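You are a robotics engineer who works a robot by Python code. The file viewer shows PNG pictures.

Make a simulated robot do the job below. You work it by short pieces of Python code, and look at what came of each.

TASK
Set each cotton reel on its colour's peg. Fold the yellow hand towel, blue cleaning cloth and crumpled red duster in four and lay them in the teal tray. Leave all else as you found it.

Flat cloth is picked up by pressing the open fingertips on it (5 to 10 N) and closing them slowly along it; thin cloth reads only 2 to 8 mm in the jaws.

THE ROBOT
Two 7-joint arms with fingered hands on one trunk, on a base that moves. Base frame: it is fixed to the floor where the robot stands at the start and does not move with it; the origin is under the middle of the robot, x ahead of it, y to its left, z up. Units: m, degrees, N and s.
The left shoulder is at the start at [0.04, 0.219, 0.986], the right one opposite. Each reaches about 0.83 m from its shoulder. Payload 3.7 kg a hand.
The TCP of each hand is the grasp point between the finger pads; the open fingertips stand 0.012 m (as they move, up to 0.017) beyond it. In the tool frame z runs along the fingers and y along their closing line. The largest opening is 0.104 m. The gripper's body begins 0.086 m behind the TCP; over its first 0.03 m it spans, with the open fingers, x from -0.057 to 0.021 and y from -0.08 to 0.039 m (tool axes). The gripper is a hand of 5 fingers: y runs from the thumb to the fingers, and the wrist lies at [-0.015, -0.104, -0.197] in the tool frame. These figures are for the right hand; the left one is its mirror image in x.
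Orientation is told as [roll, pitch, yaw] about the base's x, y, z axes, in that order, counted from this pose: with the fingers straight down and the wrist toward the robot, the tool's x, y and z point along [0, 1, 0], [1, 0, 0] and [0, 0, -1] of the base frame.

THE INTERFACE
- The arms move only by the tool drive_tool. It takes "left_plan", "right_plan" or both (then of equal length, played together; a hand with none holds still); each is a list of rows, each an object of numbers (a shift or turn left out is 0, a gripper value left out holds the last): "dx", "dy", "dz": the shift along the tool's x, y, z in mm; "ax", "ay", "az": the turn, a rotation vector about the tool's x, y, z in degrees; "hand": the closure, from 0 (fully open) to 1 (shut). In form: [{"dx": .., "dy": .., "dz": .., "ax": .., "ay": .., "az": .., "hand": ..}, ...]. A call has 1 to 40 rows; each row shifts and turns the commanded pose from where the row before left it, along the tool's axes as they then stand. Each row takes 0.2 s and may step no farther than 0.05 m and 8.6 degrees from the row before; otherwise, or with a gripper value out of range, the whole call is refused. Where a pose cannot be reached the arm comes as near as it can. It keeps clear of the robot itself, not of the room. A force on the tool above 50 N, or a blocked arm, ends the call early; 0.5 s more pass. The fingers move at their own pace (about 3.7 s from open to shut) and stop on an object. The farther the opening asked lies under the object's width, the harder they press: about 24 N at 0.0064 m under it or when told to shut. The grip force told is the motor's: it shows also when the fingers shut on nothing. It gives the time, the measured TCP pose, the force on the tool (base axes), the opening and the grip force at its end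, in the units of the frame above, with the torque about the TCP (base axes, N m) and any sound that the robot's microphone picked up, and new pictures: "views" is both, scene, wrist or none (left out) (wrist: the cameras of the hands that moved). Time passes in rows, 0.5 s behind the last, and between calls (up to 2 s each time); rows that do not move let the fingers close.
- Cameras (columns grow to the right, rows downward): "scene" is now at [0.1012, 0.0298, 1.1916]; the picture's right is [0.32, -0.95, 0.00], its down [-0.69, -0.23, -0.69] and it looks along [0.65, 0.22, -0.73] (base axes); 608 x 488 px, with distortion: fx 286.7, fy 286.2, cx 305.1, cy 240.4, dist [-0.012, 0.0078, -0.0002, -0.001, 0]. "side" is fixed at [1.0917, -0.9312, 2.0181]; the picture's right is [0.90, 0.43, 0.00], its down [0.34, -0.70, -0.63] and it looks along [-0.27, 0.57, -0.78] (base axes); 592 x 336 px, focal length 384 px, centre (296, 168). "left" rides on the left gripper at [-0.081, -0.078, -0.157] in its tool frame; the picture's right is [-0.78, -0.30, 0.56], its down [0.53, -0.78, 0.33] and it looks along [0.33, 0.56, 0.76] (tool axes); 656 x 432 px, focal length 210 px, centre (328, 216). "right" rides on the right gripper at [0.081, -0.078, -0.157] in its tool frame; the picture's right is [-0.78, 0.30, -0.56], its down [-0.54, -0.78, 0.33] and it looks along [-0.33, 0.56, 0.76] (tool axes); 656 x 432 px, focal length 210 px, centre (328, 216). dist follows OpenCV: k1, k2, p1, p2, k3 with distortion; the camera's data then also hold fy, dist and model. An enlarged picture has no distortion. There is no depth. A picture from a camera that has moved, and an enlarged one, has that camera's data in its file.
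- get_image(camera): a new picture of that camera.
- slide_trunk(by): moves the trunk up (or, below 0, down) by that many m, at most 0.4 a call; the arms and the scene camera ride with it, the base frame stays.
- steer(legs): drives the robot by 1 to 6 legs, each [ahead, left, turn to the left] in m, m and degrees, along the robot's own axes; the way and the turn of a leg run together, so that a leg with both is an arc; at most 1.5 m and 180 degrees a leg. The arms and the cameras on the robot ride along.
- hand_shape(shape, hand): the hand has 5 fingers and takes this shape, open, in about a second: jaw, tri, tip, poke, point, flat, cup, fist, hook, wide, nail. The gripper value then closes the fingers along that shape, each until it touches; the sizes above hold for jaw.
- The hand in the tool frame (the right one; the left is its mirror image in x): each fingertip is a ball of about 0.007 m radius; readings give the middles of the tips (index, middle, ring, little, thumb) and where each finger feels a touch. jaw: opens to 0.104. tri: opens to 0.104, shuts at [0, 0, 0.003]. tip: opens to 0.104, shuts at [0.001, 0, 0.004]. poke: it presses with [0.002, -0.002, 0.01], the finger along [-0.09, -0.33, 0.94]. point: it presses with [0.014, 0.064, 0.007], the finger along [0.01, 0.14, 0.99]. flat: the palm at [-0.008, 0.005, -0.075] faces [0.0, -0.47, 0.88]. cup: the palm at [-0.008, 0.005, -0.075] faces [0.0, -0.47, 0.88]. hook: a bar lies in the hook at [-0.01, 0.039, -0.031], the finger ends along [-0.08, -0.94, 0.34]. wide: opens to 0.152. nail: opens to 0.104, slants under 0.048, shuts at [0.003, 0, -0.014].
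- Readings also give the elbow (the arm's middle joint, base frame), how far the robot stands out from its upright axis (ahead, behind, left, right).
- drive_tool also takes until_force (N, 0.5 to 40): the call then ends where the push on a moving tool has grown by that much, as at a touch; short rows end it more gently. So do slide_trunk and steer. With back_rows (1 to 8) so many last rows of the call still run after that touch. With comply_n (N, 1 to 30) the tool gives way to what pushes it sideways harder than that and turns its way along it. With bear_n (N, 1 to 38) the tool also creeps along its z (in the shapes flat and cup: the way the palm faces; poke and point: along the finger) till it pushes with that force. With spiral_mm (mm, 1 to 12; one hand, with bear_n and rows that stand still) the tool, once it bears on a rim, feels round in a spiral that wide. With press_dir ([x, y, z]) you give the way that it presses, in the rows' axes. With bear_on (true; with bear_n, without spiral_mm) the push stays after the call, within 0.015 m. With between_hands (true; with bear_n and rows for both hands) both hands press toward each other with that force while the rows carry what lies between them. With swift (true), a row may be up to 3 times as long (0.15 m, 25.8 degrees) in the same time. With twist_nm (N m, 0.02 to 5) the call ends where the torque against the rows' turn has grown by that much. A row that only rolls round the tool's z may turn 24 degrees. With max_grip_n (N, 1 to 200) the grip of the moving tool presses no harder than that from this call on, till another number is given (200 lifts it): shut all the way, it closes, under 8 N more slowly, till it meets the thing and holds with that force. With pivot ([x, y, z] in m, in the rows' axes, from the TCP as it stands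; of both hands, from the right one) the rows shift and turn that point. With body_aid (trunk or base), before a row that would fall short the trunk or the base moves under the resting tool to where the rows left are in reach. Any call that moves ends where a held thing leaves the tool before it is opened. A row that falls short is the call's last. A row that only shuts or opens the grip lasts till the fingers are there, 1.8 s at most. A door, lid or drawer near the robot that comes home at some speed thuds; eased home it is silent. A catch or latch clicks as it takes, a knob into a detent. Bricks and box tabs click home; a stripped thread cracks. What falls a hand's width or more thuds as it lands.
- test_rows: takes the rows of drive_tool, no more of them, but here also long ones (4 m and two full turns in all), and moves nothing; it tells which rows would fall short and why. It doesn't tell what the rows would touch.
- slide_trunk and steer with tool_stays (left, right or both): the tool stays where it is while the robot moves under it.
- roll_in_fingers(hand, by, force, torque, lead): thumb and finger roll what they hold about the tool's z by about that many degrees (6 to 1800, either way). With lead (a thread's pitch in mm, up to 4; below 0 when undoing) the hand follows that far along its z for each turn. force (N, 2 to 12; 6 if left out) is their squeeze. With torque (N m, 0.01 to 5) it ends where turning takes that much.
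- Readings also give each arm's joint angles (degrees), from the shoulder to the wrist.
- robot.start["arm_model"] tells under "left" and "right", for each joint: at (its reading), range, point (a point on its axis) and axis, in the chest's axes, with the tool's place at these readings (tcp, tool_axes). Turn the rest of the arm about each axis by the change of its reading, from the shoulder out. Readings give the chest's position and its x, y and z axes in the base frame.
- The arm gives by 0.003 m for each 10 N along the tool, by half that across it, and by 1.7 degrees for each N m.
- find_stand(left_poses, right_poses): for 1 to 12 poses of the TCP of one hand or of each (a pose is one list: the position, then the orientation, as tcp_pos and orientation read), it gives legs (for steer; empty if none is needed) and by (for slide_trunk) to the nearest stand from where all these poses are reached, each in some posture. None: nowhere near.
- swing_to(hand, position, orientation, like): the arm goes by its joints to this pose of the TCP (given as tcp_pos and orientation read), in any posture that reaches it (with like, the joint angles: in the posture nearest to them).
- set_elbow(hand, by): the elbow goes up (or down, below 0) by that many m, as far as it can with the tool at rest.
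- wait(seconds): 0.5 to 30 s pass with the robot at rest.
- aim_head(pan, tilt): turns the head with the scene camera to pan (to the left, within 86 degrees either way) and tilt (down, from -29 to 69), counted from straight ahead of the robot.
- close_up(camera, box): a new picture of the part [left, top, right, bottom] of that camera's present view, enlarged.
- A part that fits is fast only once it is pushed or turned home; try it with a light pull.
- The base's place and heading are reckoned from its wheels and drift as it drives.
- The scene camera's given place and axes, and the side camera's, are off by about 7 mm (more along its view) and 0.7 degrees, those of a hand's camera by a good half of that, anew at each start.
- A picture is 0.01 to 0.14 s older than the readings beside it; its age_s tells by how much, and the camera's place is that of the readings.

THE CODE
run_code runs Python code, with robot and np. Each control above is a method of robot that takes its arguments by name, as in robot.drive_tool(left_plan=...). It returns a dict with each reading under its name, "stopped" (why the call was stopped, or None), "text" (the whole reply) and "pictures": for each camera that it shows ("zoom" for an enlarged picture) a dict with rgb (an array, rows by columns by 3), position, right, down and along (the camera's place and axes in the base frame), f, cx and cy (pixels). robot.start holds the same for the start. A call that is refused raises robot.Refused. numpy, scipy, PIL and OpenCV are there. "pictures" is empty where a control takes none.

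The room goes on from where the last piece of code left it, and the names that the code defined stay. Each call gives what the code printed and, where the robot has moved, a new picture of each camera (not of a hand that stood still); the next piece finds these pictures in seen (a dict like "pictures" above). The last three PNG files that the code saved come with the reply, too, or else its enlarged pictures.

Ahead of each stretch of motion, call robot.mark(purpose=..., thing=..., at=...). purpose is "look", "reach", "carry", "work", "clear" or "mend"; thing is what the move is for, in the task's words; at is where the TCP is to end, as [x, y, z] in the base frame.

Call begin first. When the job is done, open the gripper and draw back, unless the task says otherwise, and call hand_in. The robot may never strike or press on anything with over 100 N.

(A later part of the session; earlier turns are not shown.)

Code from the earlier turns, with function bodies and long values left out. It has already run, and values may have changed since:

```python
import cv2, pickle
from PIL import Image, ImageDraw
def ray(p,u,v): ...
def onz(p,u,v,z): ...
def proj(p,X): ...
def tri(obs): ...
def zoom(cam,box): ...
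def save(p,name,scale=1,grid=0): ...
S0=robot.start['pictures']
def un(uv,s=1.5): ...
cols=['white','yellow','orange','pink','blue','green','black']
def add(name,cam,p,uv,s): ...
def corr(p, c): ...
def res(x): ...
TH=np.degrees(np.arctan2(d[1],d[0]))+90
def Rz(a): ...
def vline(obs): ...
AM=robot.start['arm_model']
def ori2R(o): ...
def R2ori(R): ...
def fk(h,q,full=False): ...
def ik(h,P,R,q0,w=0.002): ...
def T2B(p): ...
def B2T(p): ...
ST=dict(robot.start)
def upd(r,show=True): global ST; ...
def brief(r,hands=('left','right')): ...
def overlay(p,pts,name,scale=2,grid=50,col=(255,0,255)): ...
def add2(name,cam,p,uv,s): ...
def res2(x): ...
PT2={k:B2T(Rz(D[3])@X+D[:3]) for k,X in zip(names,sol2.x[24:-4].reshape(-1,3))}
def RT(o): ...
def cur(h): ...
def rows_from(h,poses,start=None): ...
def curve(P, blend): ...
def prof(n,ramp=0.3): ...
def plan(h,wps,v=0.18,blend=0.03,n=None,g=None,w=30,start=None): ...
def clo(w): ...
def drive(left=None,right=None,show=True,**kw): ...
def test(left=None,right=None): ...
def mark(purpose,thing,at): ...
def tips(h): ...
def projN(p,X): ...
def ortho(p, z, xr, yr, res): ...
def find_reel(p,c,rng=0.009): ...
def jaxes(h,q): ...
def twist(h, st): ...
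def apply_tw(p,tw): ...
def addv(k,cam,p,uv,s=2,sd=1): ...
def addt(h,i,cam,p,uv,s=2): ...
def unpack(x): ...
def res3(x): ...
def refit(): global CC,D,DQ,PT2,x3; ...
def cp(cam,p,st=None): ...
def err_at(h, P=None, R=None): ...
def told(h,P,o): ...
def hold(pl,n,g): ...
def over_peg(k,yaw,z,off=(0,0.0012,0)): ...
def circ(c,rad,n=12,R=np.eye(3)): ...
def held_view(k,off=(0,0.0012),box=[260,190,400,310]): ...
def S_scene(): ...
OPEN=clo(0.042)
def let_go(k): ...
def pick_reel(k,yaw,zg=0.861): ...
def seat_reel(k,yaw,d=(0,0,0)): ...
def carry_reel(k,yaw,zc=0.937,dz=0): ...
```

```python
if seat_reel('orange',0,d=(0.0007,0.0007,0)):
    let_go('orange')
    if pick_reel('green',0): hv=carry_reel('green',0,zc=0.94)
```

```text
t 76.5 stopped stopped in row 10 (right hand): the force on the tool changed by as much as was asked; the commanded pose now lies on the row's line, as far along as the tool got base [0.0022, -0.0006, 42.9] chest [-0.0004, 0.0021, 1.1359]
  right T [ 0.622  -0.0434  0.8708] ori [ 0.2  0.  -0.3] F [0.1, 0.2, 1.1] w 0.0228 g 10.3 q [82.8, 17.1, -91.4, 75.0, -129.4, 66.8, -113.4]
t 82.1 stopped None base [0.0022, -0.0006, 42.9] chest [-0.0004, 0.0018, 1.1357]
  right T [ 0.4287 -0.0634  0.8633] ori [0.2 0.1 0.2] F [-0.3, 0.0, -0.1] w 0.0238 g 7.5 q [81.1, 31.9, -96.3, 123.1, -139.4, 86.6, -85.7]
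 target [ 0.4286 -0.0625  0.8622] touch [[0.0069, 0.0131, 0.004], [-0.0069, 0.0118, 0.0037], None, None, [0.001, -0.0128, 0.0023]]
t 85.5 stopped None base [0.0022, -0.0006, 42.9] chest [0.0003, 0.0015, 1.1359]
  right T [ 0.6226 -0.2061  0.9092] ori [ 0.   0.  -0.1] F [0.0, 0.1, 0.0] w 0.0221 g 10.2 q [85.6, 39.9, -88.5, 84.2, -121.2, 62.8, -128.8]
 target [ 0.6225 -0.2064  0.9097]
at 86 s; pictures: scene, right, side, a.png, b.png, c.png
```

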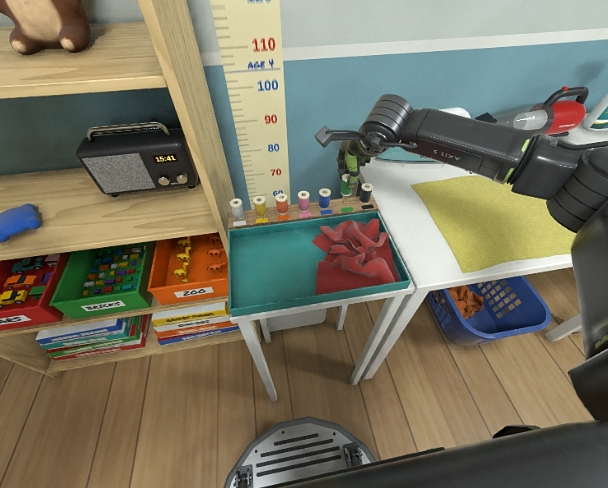

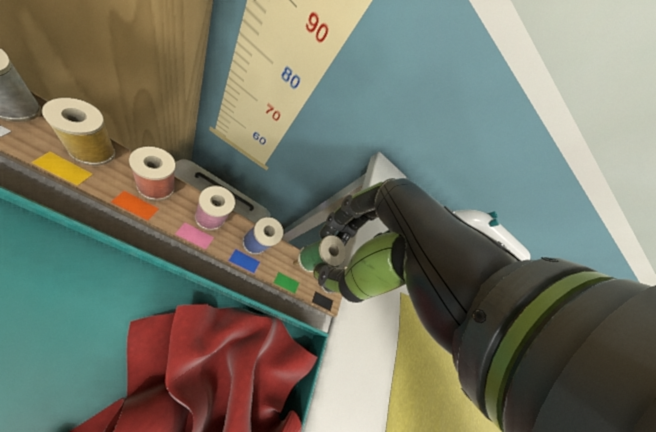

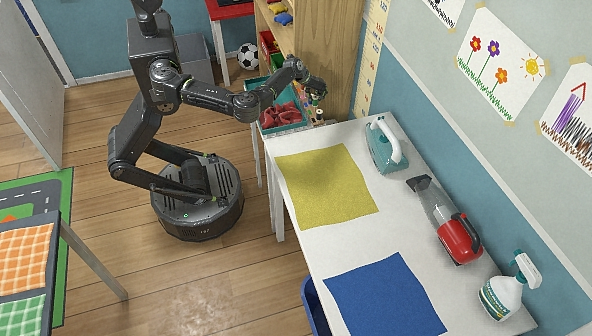

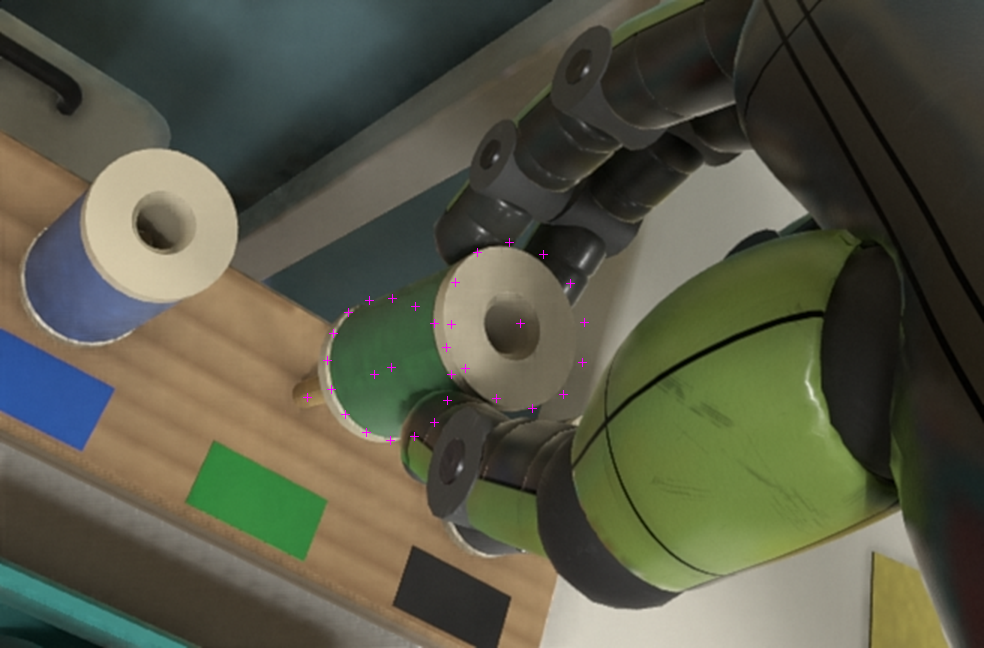

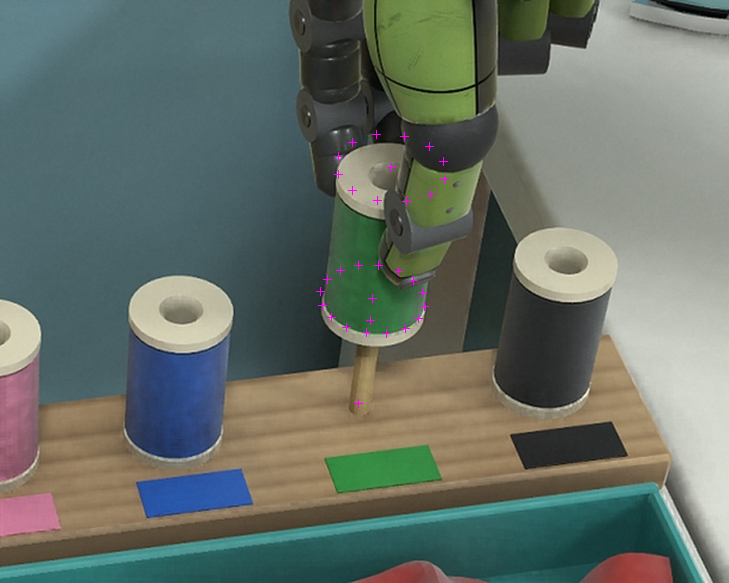

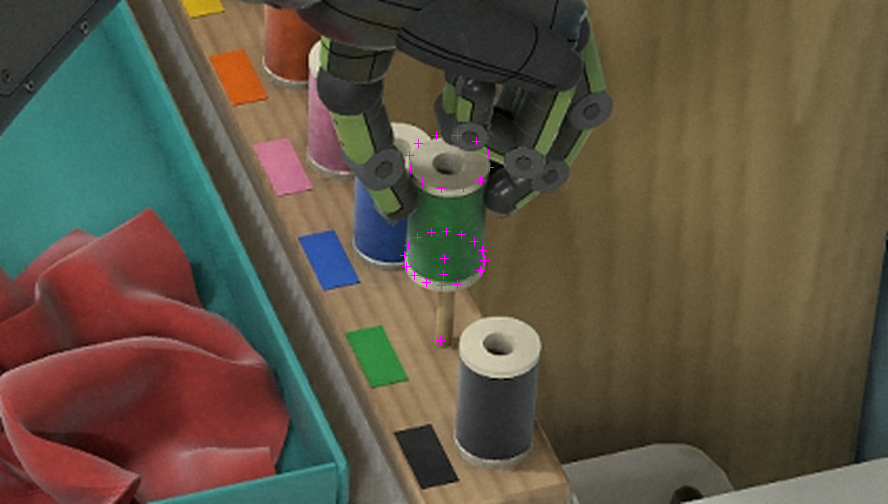

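```python
if seat_reel('green',0):
    p,R=cur('right');mark('clear','green cotton reel',[0.54,-0.19,0.96])
    pl=[(p,R,OPEN)]+plan('right',[([p[0],p[1],0.93],R),([0.54,-0.19,0.96],0)],g=OPEN,blend=0.03)
    drive(right=pl)
sc=cp('scene',S_scene());sd=cp('side',S0['side'])
for nm,uv,z in [('base front',(305,418),0.22),('base front',(305,418),0.15)]: print(nm,z,B2T(onz(sc,*uv,z)))
print('rack leg',B2T(onz(sd,127,298,0)),'rack corner',[B2T(onz(sd,60,212,z)) for z in (0.7,0.9)])
for z in (0.2,0.3): print('basket',z,B2T(onz(sc,490,338,z)),B2T(onz(sc,548,322,z)),B2T(onz(sd,301,285,z)))
for c in cols:
    t=PT2['t_'+c].copy();t[2]=0.878
    f,s_=find_reel(cp('scene',zoom('scene',[222,180,382,308])),t);print(c,(f-t)*1000,round(s_,2))
a=zoom('scene',[222,180,422,330]);save(a,'a.png',1.7)
rng=np.random.default_rng(0)
def ik_all(h,P,R,n=12):
    rg=np.array(AM[h]['range']);out=[]
    for i in range(n):
        q,e,m,el=ik(h,P,R,rg[:,0]+rng.random(7)*(rg[:,1]-rg[:,0]))
        if e<0.001 and not any(np.abs(q-o[0]).max()<25 for o in out): out.append((q,m,el))
    return out
for h,P,yaw in [('right',(0.5,-0.165,0.83),0),('right',(0.46,0,0.83),90),('left',(0.5,0.165,0.83),0),('left',(0.56,0,0.83),-90)]:
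    print(h,P,yaw)
    for q,m,el in ik_all(h,np.array(P)-[0,0,1.136],ori2R([0,0,yaw])): print('   ',np.round(q),round(m),np.round(el+[0,0,1.136],2))
```

```text
t 88.1 stopped stopped in row 9 (right hand): the force on the tool changed by as much as was asked; the commanded pose now lies on the row's line, as far along as the tool got base [0.0022, -0.0006, 42.9] chest [0.0003, 0.0016, 1.1358]
  right T [ 0.6224 -0.2067  0.8723] ori [ 0.   0.  -0.2] F [0.1, 0.3, 1.2] w 0.0221 g 10.1 q [82.0, 39.5, -89.7, 83.1, -124.5, 59.2, -127.0]
t 91.6 stopped None base [0.0022, -0.0006, 42.9] chest [0.0001, 0.0013, 1.1358]
  right T [ 0.5396 -0.1893  0.9589] ori [-0.1 -0.1 -0.2] F [-0.1, 0.3, 0.0] w 0.0422 g 0.1 q [90.2, 47.7, -86.4, 106.6, -121.1, 74.7, -118.0]
base front 0.22 [ 0.2536 -0.038   0.22  ]
base front 0.15 [ 0.2632 -0.0397  0.15  ]
rack leg [-0.4751 -0.4371  0.    ] rack corner [array([-0.5044, -0.3328,  0.7   ]), array([-0.4049, -0.4977,  0.9   ])]
basket 0.2 [ 0.3951 -0.8243  0.2   ] [ 0.4131 -1.1046  0.2   ] [ 0.4016 -0.7209  0.2   ]
basket 0.3 [ 0.3692 -0.7529  0.3   ] [ 0.3856 -1.0086  0.3   ] [ 0.3878 -0.7594  0.3   ]
white [0.75 0.25 0.  ] 0.47
yellow [ 1.  -0.5  0. ] 0.45
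orange [ 0.25 -0.25  0.  ] 0.4
pink [ 0.   -0.75  0.  ] 0.45
blue [ 0. -0.  0.] 0.42
green [-0.25 -0.5   0.  ] 0.46
black [ 0.75 -0.5   0.  ] 0.2
right (0.5, -0.165, 0.83) 0
    [ 76.  47. -94. 112.  39. -69.  77.] 32 [ 0.27 -0.44  1.08]
    [  66.   46.  -82.  112. -143.   73. -109.] 21 [ 0.25 -0.44  1.04]
    [ 38.  36. -45. 112.  25. -87.  49.] 28 [ 0.22 -0.39  0.94]
right (0.46, 0, 0.83) 90
    [ 57.  23. -62.  89.  80. -71. -37.] 44 [ 0.29 -0.33  0.98]
    [  93.   25. -115.   89.  -60.   36.  135.] 32 [ 0.34 -0.34  1.14]
left (0.5, 0.165, 0.83) 0
    [ 63.  46. -77. 112.  36. -74.  69.] 32 [0.25 0.43 1.03]
left (0.56, 0, 0.83) -90
    [ 69.  13. -68.  56.  94. -69. -57.] 36 [0.33 0.27 1.03]
at 92 s; pictures: scene, right, side, a.png
```

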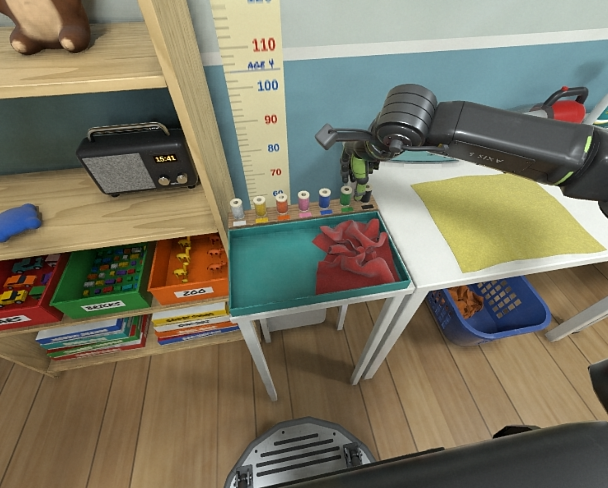

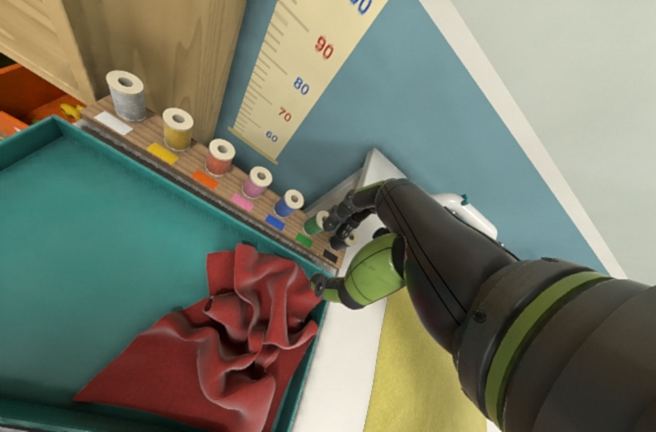

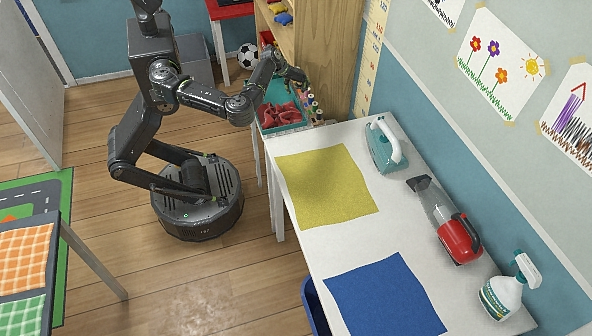

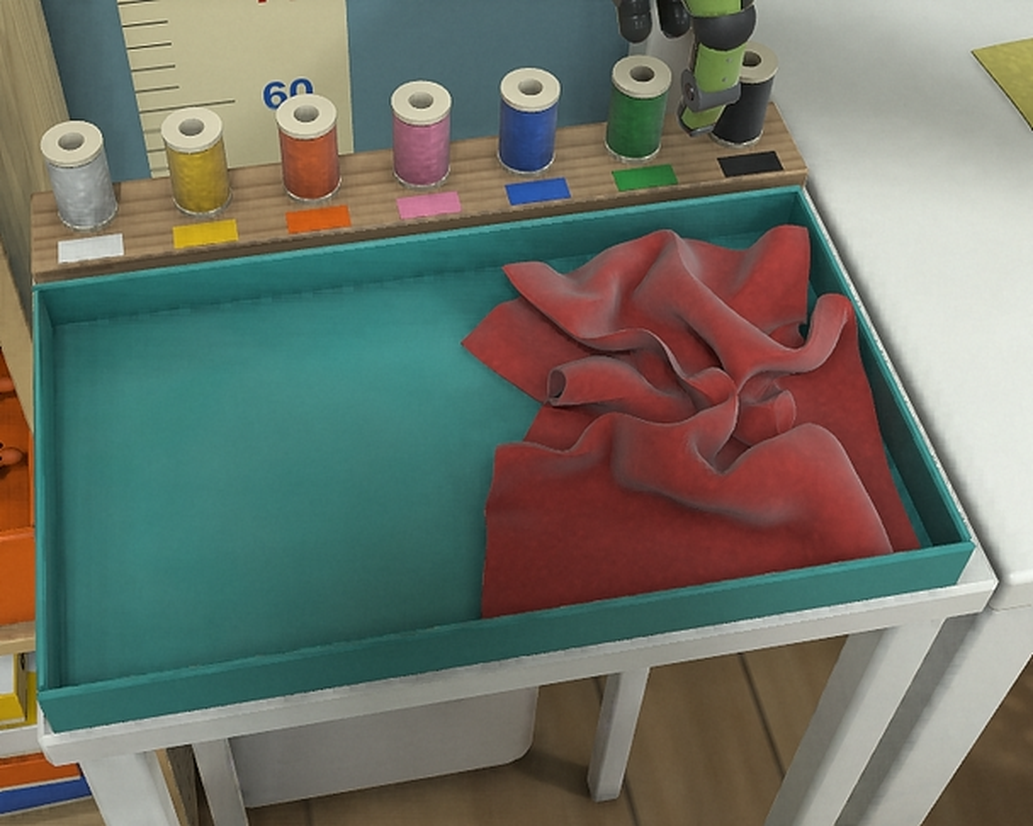

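```python
def baseT():
    b=ST['robot x, y, heading'];p=B2T([b[0],b[1],0]);return p[0],p[1],b[2]-TH
def goto(x,y,hd=0,**kw):
    bx,by,bh=baseT();d=Rz(-bh)@np.array([x-bx,y-by,0])
    r=upd(robot.steer(legs=[[float(d[0]),float(d[1]),float(hd-bh)]],**kw));print(baseT());return r
mark('reach','yellow hand towel',[0.525,-0.76,0.83])
r=upd(robot.hand_shape(shape='jaw',hand='right'),False)
r=goto(0.0,-0.595)
r=upd(robot.aim_head(pan=0,tilt=50),False)
```

```text
t 96.4 stopped None base [0.4016, -0.4266, 43.0] chest [0.4015, -0.4239, 1.1358]
  left T [ 0.3124 -0.1618  1.1182] ori [-0.3  0.1 -0.5] F [-0.1, 0.2, 0.0] w 0.1036 g 0.0 q [58.1, 115.8, -29.7, 122.4, 108.1, -72.1, 18.0]
  right T [ 0.5422 -0.7692  0.9588] ori [-0.1 -0.1  0.3] F [-0.1, 0.0, -0.1] w 0.0983 g 0.1 q [90.2, 47.7, -86.4, 106.5, -121.1, 74.7, -118.1]
(np.float64(-0.0009776291982442089), np.float64(-0.5858917683678024), np.float64(-0.36660239548130846))
at 97 s; pictures: scene, right, left, side
```

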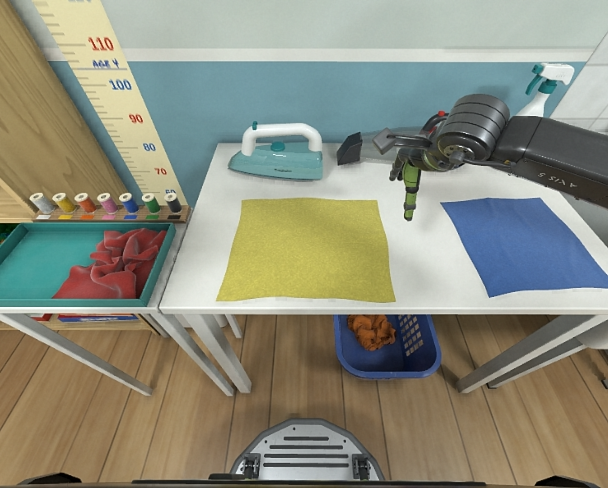

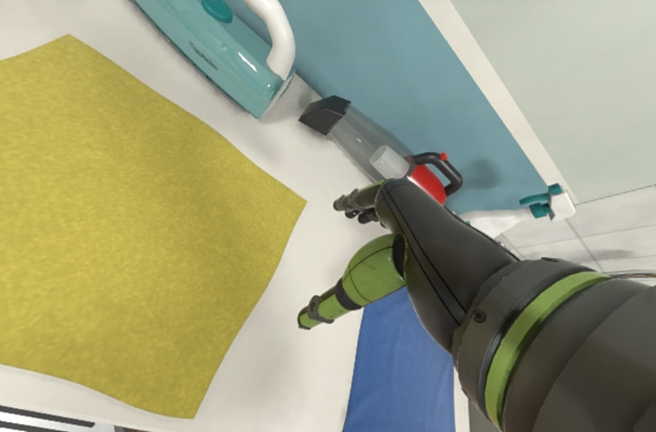

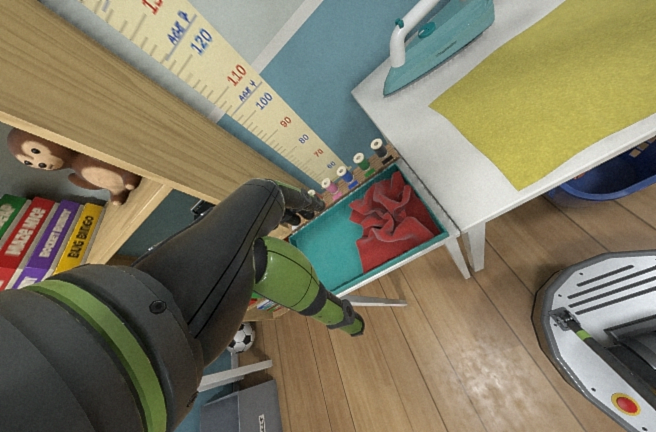

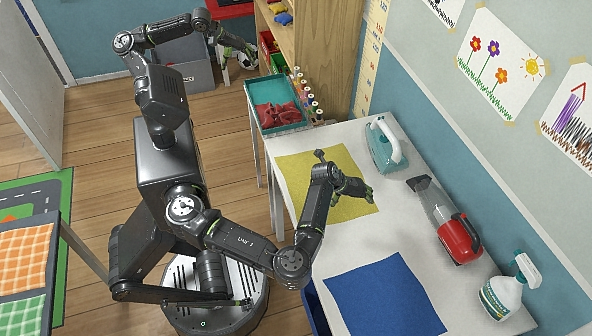

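```python
def topview(p,z,xr,yr,name,res=0.0005,step=0.05,pts=()):
    im,xs,ys=ortho(p,z,xr,yr,res);I=Image.fromarray(im);d=ImageDraw.Draw(I)
    for x in np.arange(np.ceil(xr[0]/step)*step,xr[1],step):
        v=(xr[1]-x)/res;d.text((2,v-5),'%.2f'%x,fill=(255,0,255))
        for y in np.arange(np.ceil(yr[0]/step)*step,yr[1],step):
            u=(yr[1]-y)/res;d.line([(u-3,v),(u+3,v)],fill=(0,0,0));d.line([(u,v-3),(u,v+3)],fill=(0,0,0))
    for y in np.arange(np.ceil(yr[0]/step)*step,yr[1],step): d.text(((yr[1]-y)/res-12,2),'%.2f'%y,fill=(255,0,255))
    for P in pts:
        u=(yr[1]-P[1])/res;v=(xr[1]-P[0])/res;d.ellipse([u-4,v-4,u+4,v+4],outline=(255,0,255))
    if name: I.save(name)
    return im,xs,ys
def cmask(im,col):
    h=cv2.cvtColor(im,cv2.COLOR_RGB2HSV);H,S,V=h[...,0].astype(int),h[...,1],h[...,2]
    m={'yellow':(H>20)&(H<36)&(S>95)&(V>70),'blue':(H>100)&(H<120)&(S>85)&(V>40),'red':((H<8)|(H>170))&(S>70)&(V>35)}[col].astype(np.uint8)
    m=cv2.morphologyEx(m,cv2.MORPH_OPEN,np.ones((3,3)));n,l,st,_=cv2.connectedComponentsWithStats(m)
    return l==1+np.argmax(st[1:,4]) if n>1 else m>0
def outline(im,xs,ys,col,ny=9,nx=7):
    m=cmask(im,col);res=abs(xs[1]-xs[0]);ii,jj=np.nonzero(m)
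    print(col,'area %.4f'%(m.sum()*res*res),'x %.3f..%.3f y %.3f..%.3f'%(xs[ii.max()],xs[ii.min()],ys[jj.max()],ys[jj.min()]))
    print(' at y: near,far,mid',[ '%.3f: %.3f %.3f %.3f'%(ys[j],xs[np.nonzero(m[:,j])[0].max()],xs[np.nonzero(m[:,j])[0].min()],(xs[np.nonzero(m[:,j])[0].max()]+xs[np.nonzero(m[:,j])[0].min()])/2) for j in np.linspace(jj.min()+0.02/res,jj.max()-0.02/res,ny).astype(int)])
    print(' at x: left,right,mid',[ '%.3f: %.3f %.3f %.3f'%(xs[i],ys[np.nonzero(m[i])[0].min()],ys[np.nonzero(m[i])[0].max()],(ys[np.nonzero(m[i])[0].min()]+ys[np.nonzero(m[i])[0].max()])/2) for i in np.linspace(ii.min()+0.02/res,ii.max()-0.02/res,nx).astype(int)])
    return m
def zoomT(cam,xr,yr,z,pad=6):
    full=robot.get_image(camera=cam)['pictures'][cam];p=cp(cam,full);Hh,Ww=full['rgb'].shape[:2]
    uv=np.array([proj(p,T2B([x,y,z])) for x in xr for y in yr])
    box=[max(0,int(uv[:,0].min())-pad),max(0,int(uv[:,1].min())-pad),min(Ww,int(uv[:,0].max())+pad),min(Hh,int(uv[:,1].max())+pad)]
    return cp(cam,zoom(cam,box))
ZT=0.8205
xr=(0.34,0.72);yr=(-0.83,-0.36)
pa=zoomT('scene',xr,yr,ZT);o=topview(pa,ZT,xr,yr,'a.png');outline(*o,'yellow')
pr=cp('right',seen['right']);o=topview(pr,ZT,xr,yr,'b.png');outline(*o,'yellow')
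pl_=cp('left',seen['left']);o=topview(pl_,ZT,xr,yr,'c.png');outline(*o,'yellow')
print({k:PT2[k] for k in ('yFL','yNL','yNR','yFR','bNL','bFL','bFR','trayNR','trayFR','trayFL','trayNL')})
print('yFR',B2T(tri([(cp('scene',seen['scene']),377,200),(pr,307,201)])[0]),'yNL',B2T(tri([(cp('scene',seen['scene']),216,300),(pl_,519,190)])[0]))
```

```text
yellow area 0.1067 x 0.374..0.685 y -0.770..-0.400
 at y: near,far,mid ['-0.420: 0.376 0.676 0.526', '-0.461: 0.380 0.678 0.529', '-0.502: 0.385 0.679 0.532', '-0.543: 0.386 0.682 0.534', '-0.585: 0.383 0.685 0.534', '-0.626: 0.383 0.680 0.532', '-0.667: 0.381 0.675 0.528', '-0.709: 0.375 0.676 0.525', '-0.750: 0.375 0.676 0.525']
 at x: left,right,mid ['0.665: -0.409 -0.768 -0.588', '0.620: -0.413 -0.767 -0.590', '0.575: -0.412 -0.769 -0.590', '0.530: -0.409 -0.770 -0.589', '0.485: -0.408 -0.765 -0.586', '0.440: -0.407 -0.760 -0.583', '0.395: -0.402 -0.760 -0.581']
yellow area 0.0844 x 0.375..0.685 y -0.769..-0.407
 at y: near,far,mid ['-0.427: 0.580 0.677 0.628', '-0.467: 0.536 0.679 0.607', '-0.508: 0.492 0.679 0.585', '-0.548: 0.448 0.683 0.565', '-0.588: 0.403 0.684 0.543', '-0.628: 0.384 0.680 0.532', '-0.668: 0.382 0.675 0.528', '-0.709: 0.376 0.676 0.526', '-0.749: 0.376 0.675 0.525']
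 at x: left,right,mid ['0.665: -0.408 -0.766 -0.587', '0.620: -0.412 -0.765 -0.589', '0.575: -0.432 -0.768 -0.600', '0.530: -0.473 -0.769 -0.621', '0.485: -0.514 -0.765 -0.639', '0.440: -0.554 -0.760 -0.657', '0.395: -0.595 -0.760 -0.677']
yellow area 0.0842 x 0.377..0.684 y -0.743..-0.402
 at y: near,far,mid ['-0.422: 0.377 0.675 0.526', '-0.459: 0.381 0.678 0.529', '-0.497: 0.387 0.678 0.532', '-0.535: 0.388 0.682 0.535', '-0.572: 0.386 0.684 0.535', '-0.610: 0.401 0.682 0.541', '-0.648: 0.443 0.676 0.560', '-0.685: 0.486 0.674 0.580', '-0.723: 0.528 0.641 0.584']
 at x: left,right,mid ['0.664: -0.411 -0.717 -0.564', '0.620: -0.415 -0.728 -0.571', '0.575: -0.414 -0.738 -0.576', '0.531: -0.411 -0.725 -0.568', '0.487: -0.409 -0.686 -0.548', '0.442: -0.409 -0.647 -0.528', '0.398: -0.403 -0.607 -0.505']
{'yFL': array([ 0.6749, -0.4162,  0.82  ]), 'yNL': array([ 0.3763, -0.4074,  0.82  ]), 'yNR': array([ 0.3754, -0.7691,  0.8198]), 'yFR': array([ 0.6763, -0.7794,  0.8204]), 'bNL': array([ 0.3853, -0.9628,  0.8194]), 'bFL': array([ 0.6686, -0.9465,  0.8198]), 'bFR': array([ 0.69  , -1.2257,  0.8195]), 'trayNR': array([ 0.3635, -0.274 ,  0.847 ]), 'trayFR': array([ 0.5632, -0.273 ,  0.8503]), 'trayFL': array([0.5649, 0.0842, 0.8482]), 'trayNL': array([0.3592, 0.0844, 0.8406])}
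yFR [ 0.6766 -0.7682  0.82  ] yNL [ 0.3747 -0.4009  0.8244]
at 97 s; pictures: a.png, b.png, c.png
```

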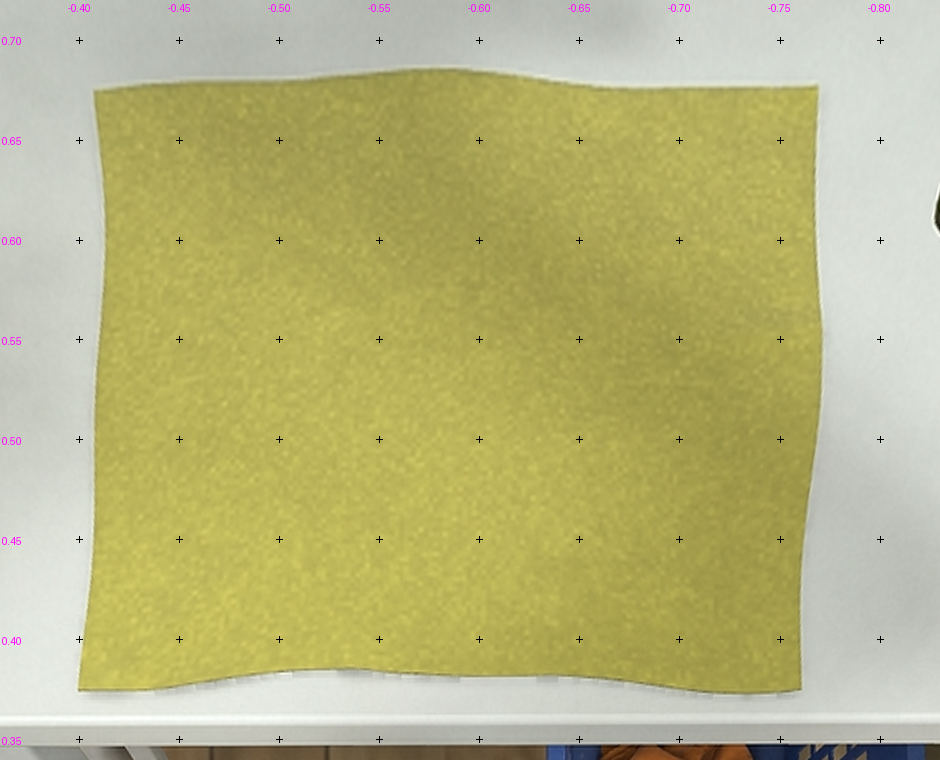

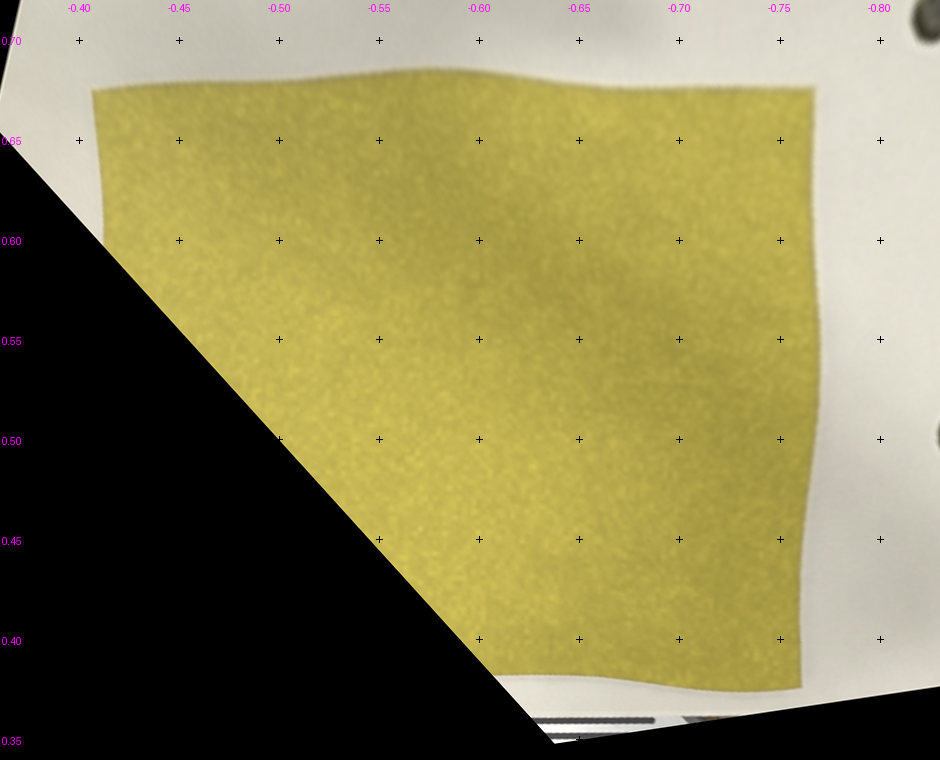

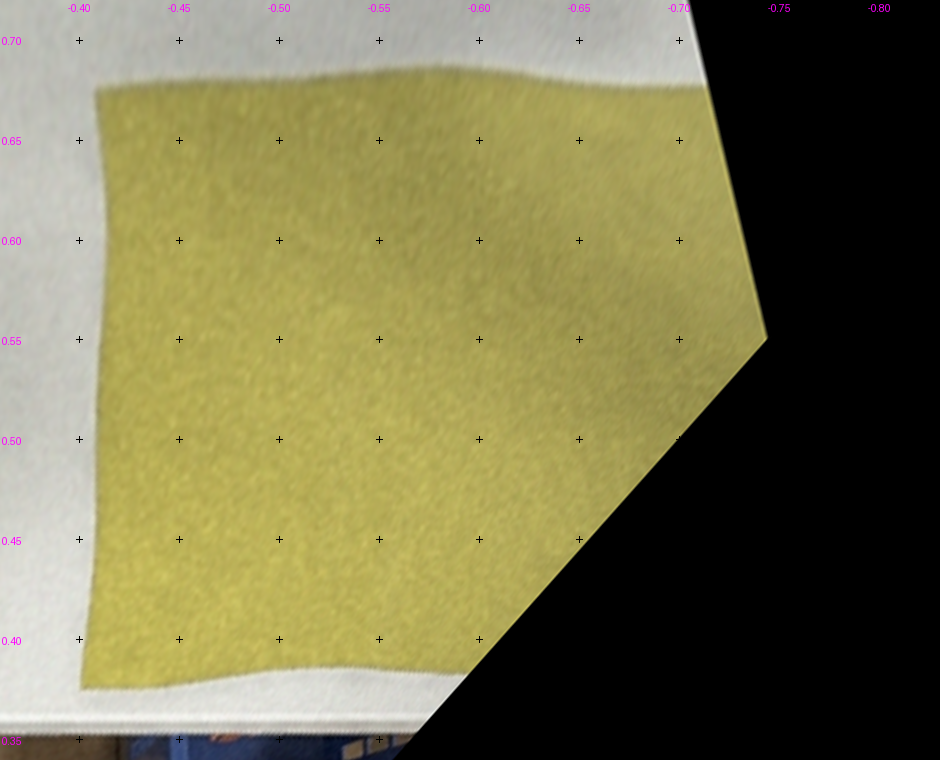

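```python
def plan2(wl,wr,n=None,gl=None,gr=None,**kw):
    if n is None: n=max(len(plan('left',wl,**kw)),len(plan('right',wr,**kw)))
    return plan('left',wl,n=n,g=gl,**kw),plan('right',wr,n=n,g=gr,**kw)
W0=0.046
GL=told('left',[0.526,-0.431,0.836],0);GR=told('right',[0.5255,-0.747,0.836],0);print(GL,GR)
L,R_=plan2([(GL+[0,0,0.05],0),(GL,0)],[(GR+[0,0,0.05],0),(GR,0)],gl=clo(W0),gr=clo(W0),v=0.2,blend=0.04)
print(len(L));test(L,R_)
mark('reach','yellow hand towel',GR)
r=drive(L,R_,max_grip_n=200)
print(r['left_fingertips'],r['right_fingertips'])
def handviews(box=[250,170,450,330],s=1.3):
    for h,n in (('left','a.png'),('right','b.png')):
        b=box if h=='right' else [656-box[2],box[1],656-box[0],box[3]]
        save(zoom(h,b),n,s)
handviews()
```

```text
[ 0.5249 -0.4347  0.836 ] [ 0.5265 -0.7451  0.8372]
16
every row is in reach
left fingertips at the last pose, as now bent (base frame): [[0.727, 0.079, 0.834], [0.716, 0.093, 0.833], [0.705, 0.106, 0.837], [0.692, 0.114, 0.856], [0.637, 0.003, 0.835]]
right fingertips at the last pose, as now bent (base frame): [[0.932, -0.137, 0.835], [0.945, -0.148, 0.834], [0.956, -0.159, 0.838], [0.965, -0.173, 0.857], [0.851, -0.221, 0.836]]
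t 101.7 stopped None base [0.4017, -0.4267, 43.0] chest [0.4036, -0.4231, 1.136]
  left T [ 0.5248 -0.4346  0.8369] ori [0.1 0.  0. ] F [0.0, 0.1, 0.5] w 0.0459 g 0.0 q [45.2, 34.2, -50.4, 107.2, 27.6, -85.4, 51.0]
  right T [ 0.5266 -0.7458  0.8378] ori [-0.  -0.1  0.3] F [0.2, 0.2, 0.1] w 0.0459 g 0.0 q [77.1, 44.5, -92.5, 107.2, -138.1, 67.7, -106.7]
[[-0.0058, 0.0304, 0.0039], [0.0116, 0.0295, 0.0052], [0.0269, 0.0301, 0.0], [0.0419, 0.0326, -0.0122], [0.0003, -0.0311, 0.0035]] [[0.0058, 0.0293, 0.0043], [-0.0109, 0.0301, 0.004], [-0.0272, 0.0318, 0.0011], [-0.043, 0.0325, -0.0116], [0.0007, -0.0305, 0.0027]]
at 102 s; pictures: scene, right, left, side, a.png, b.png
```

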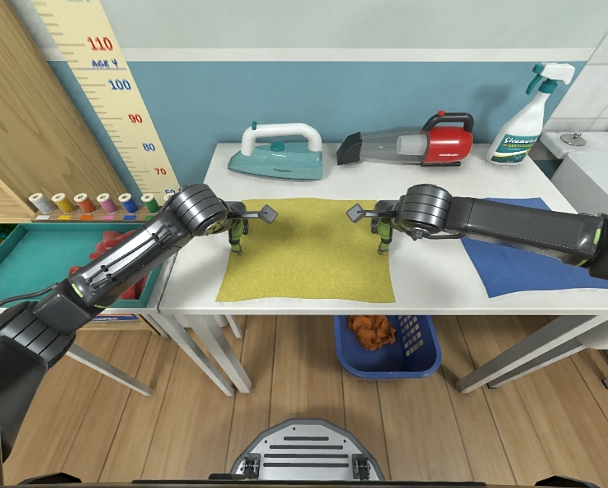

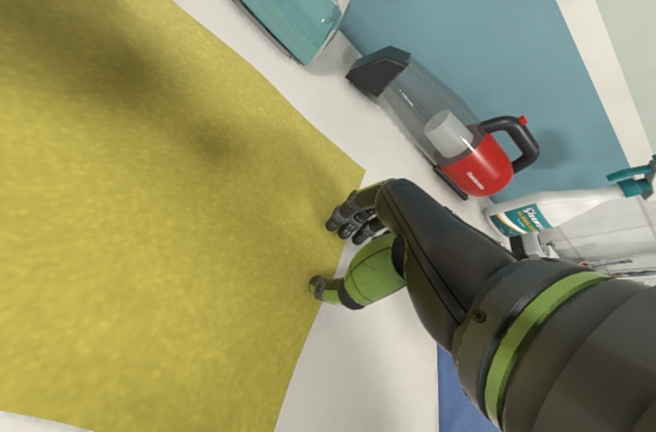

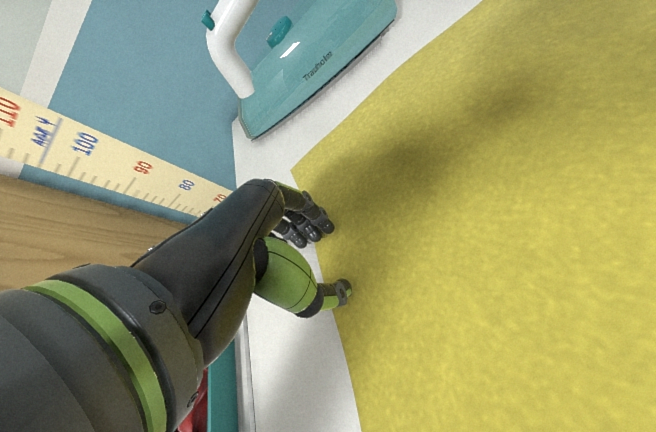

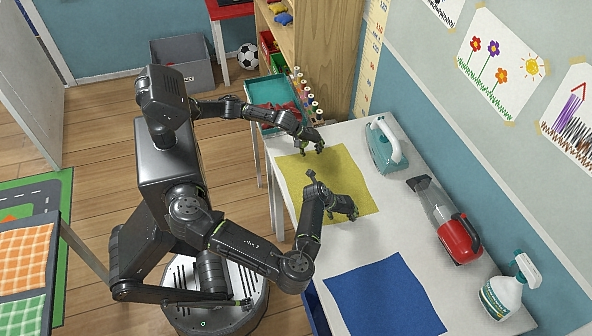

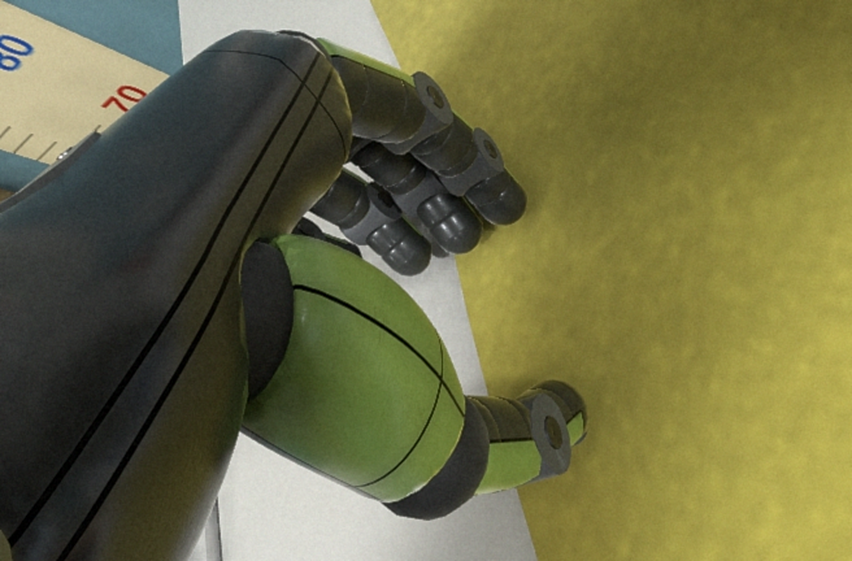

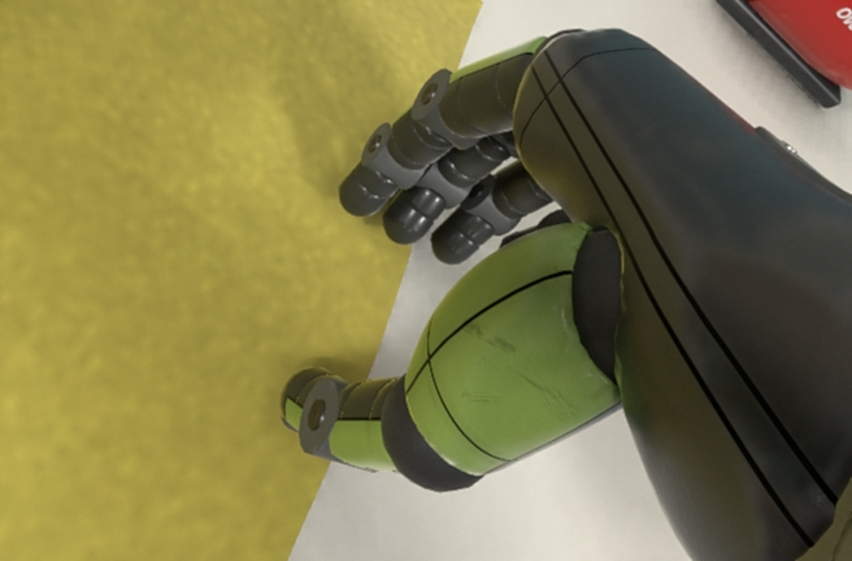

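```python
def still(h,gs):
    p,R=cur(h);return [(p,R,g) for g in gs]
def pinch(hands,w0,f=7,npress=6,step=0.004,**kw):
    gs=[clo(w0)]*npress+[clo(x) for x in np.arange(w0-step,0.0135,-step)]+[1.0,1.0]
    a={h:still(h,gs) for h in hands}
    r=drive(**a,bear_n=f,**kw)
    for h in hands: print(h,'tips',r[h+'_fingertips'],'\n  touch',r.get(h+'_touch'))
    return r
r=pinch(['left','right'],W0)
print([l for l in r['text'].split('\n') if not l.startswith(('left_','right_'))])
handviews()
```

```text
t 108.0 stopped stopped in row 14 (left hand): the held thing left the tool; the commanded pose is now the measured one base [0.4017, -0.4267, 43.0] chest [0.4033, -0.4234, 1.136]
  left T [ 0.5258 -0.4351  0.8342] ori [ 0.  -0.3  0. ] F [0.5, 0.2, 1.7] w 0.0112 g 20.5 q [44.8, 34.1, -50.4, 106.8, 27.1, -84.6, 51.0]
  right T [ 0.5276 -0.7443  0.8304] ori [ 0.2 -0.5  0.3] F [-0.8, 0.3, 2.2] w 0.0112 g 16.5 q [76.1, 44.1, -92.7, 106.6, -139.4, 66.8, -106.2]
left tips [[-0.0055, 0.0087, 0.0025], [0.0113, 0.0084, 0.0014], [0.0274, 0.0085, 0.0001], [0.0431, 0.0101, -0.0121], [-0.0009, 0.0002, -0.0015]] 
  touch None
right tips [[0.0049, 0.0119, 0.0025], [-0.011, 0.0105, 0.0014], [-0.0267, 0.0097, 0.0008], [-0.0435, 0.012, -0.0118], [0.0019, -0.0013, -0.0012]] 
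  touch None
['clock: 108.0', "left joints allow a turn about the tool's z of: [200.0, -50.0]", "right joints allow a turn about the tool's z of: [310.0, -40.0]", 'trunk travel left (down, up): [-0.374, 0.098]', 'robot x, y, heading: [0.4017, -0.4267, 43.0]', 'stands out: [0.58, 0.36, 0.46, 0.49]', 'chest position: [0.4033, -0.4234, 1.136]', 'chest axes: [[0.7272, 0.6864, -0.0018], [-0.6864, 0.7272, 0.0001], [0.0014, 0.0012, 1.0]]', 'head pan, tilt: [0.1, 49.9]', 'stopped in row 14 (left hand): the held thing left the tool; the commanded pose is now the measured one']
at 108 s; pictures: scene, right, left, side, a.png, b.png
```

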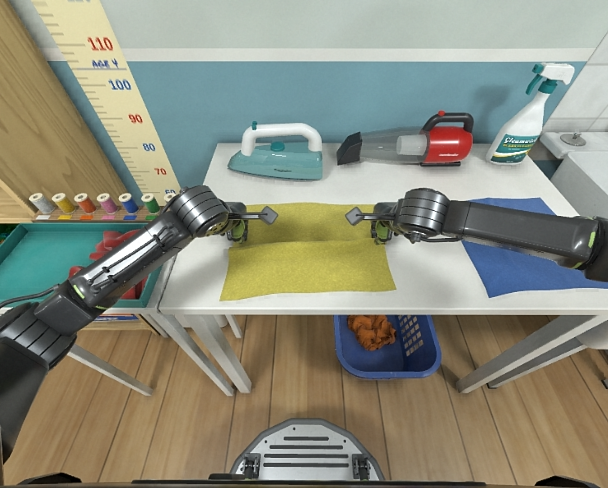

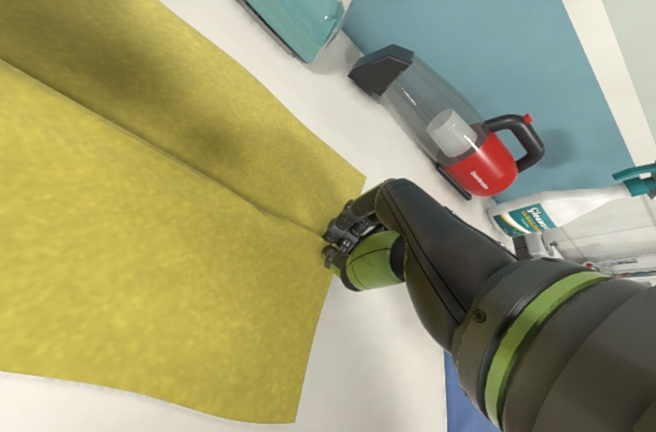

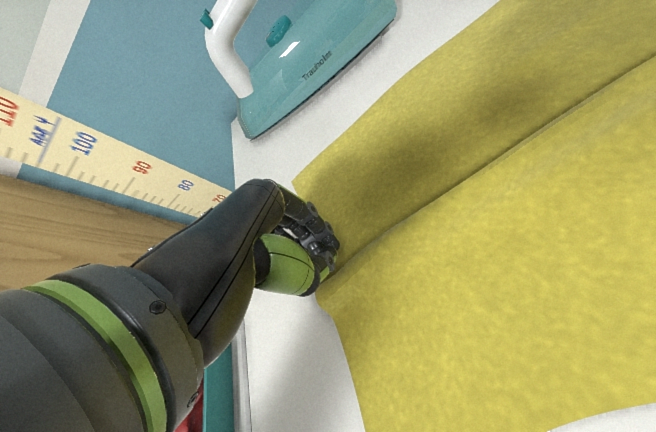

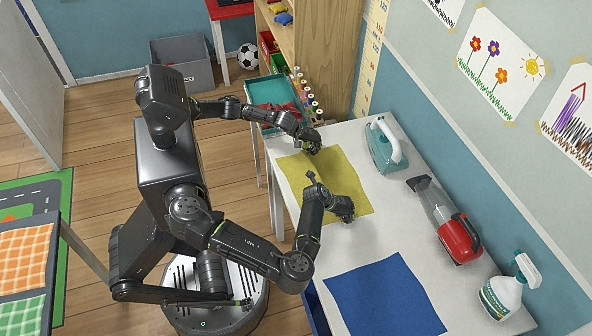

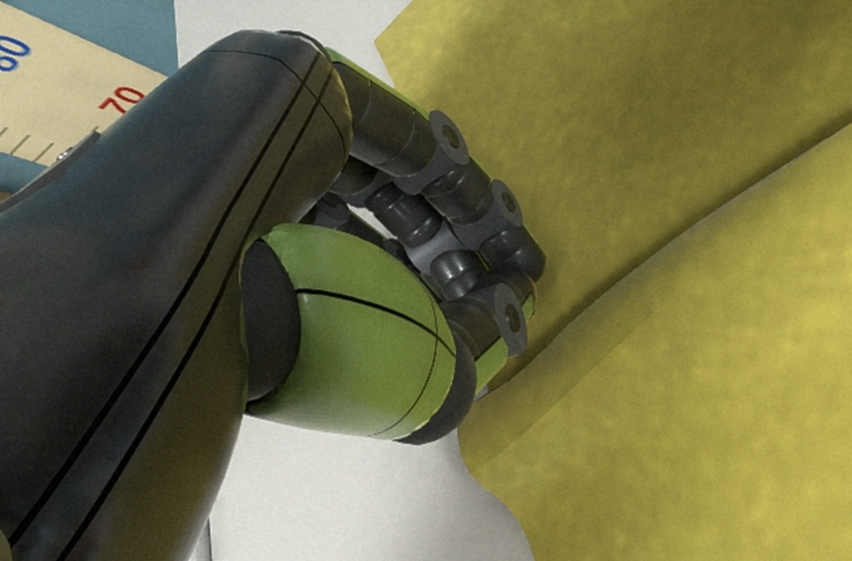

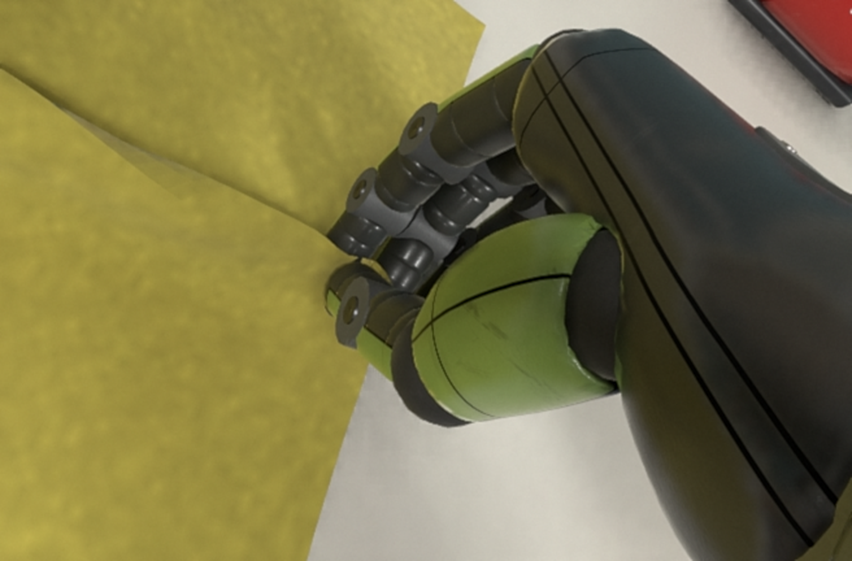

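```python
a=zoom('left',[290,215,380,310]);b=zoom('right',[290,205,380,295])
Image.fromarray(np.vstack([a['rgb'],b['rgb']])).save('a.png')
c=zoom('scene',[205,195,285,275]);d_=zoom('scene',[335,195,415,275])
Image.fromarray(np.hstack([c['rgb'],d_['rgb']])).save('b.png')
e=zoom('side',[270,125,390,235]);save(e,'c.png',2)
pa=zoomT('scene',xr,yr,ZT);o=topview(pa,ZT,xr,yr,None);outline(*o,'yellow');
```

```text
yellow area 0.0831 x 0.377..0.667 y -0.767..-0.403
 at y: near,far,mid ['-0.423: 0.378 0.533 0.456', '-0.463: 0.384 0.658 0.521', '-0.504: 0.392 0.659 0.526', '-0.544: 0.396 0.664 0.530', '-0.585: 0.396 0.666 0.531', '-0.625: 0.399 0.663 0.531', '-0.666: 0.401 0.658 0.529', '-0.706: 0.400 0.658 0.529', '-0.747: 0.401 0.659 0.530']
 at x: left,right,mid ['0.647: -0.425 -0.755 -0.590', '0.605: -0.462 -0.681 -0.572', '0.564: -0.440 -0.737 -0.588', '0.522: -0.411 -0.762 -0.586', '0.481: -0.408 -0.761 -0.585', '0.439: -0.410 -0.763 -0.587', '0.398: -0.408 -0.615 -0.511']
at 108 s; pictures: a.png, b.png, c.png
```

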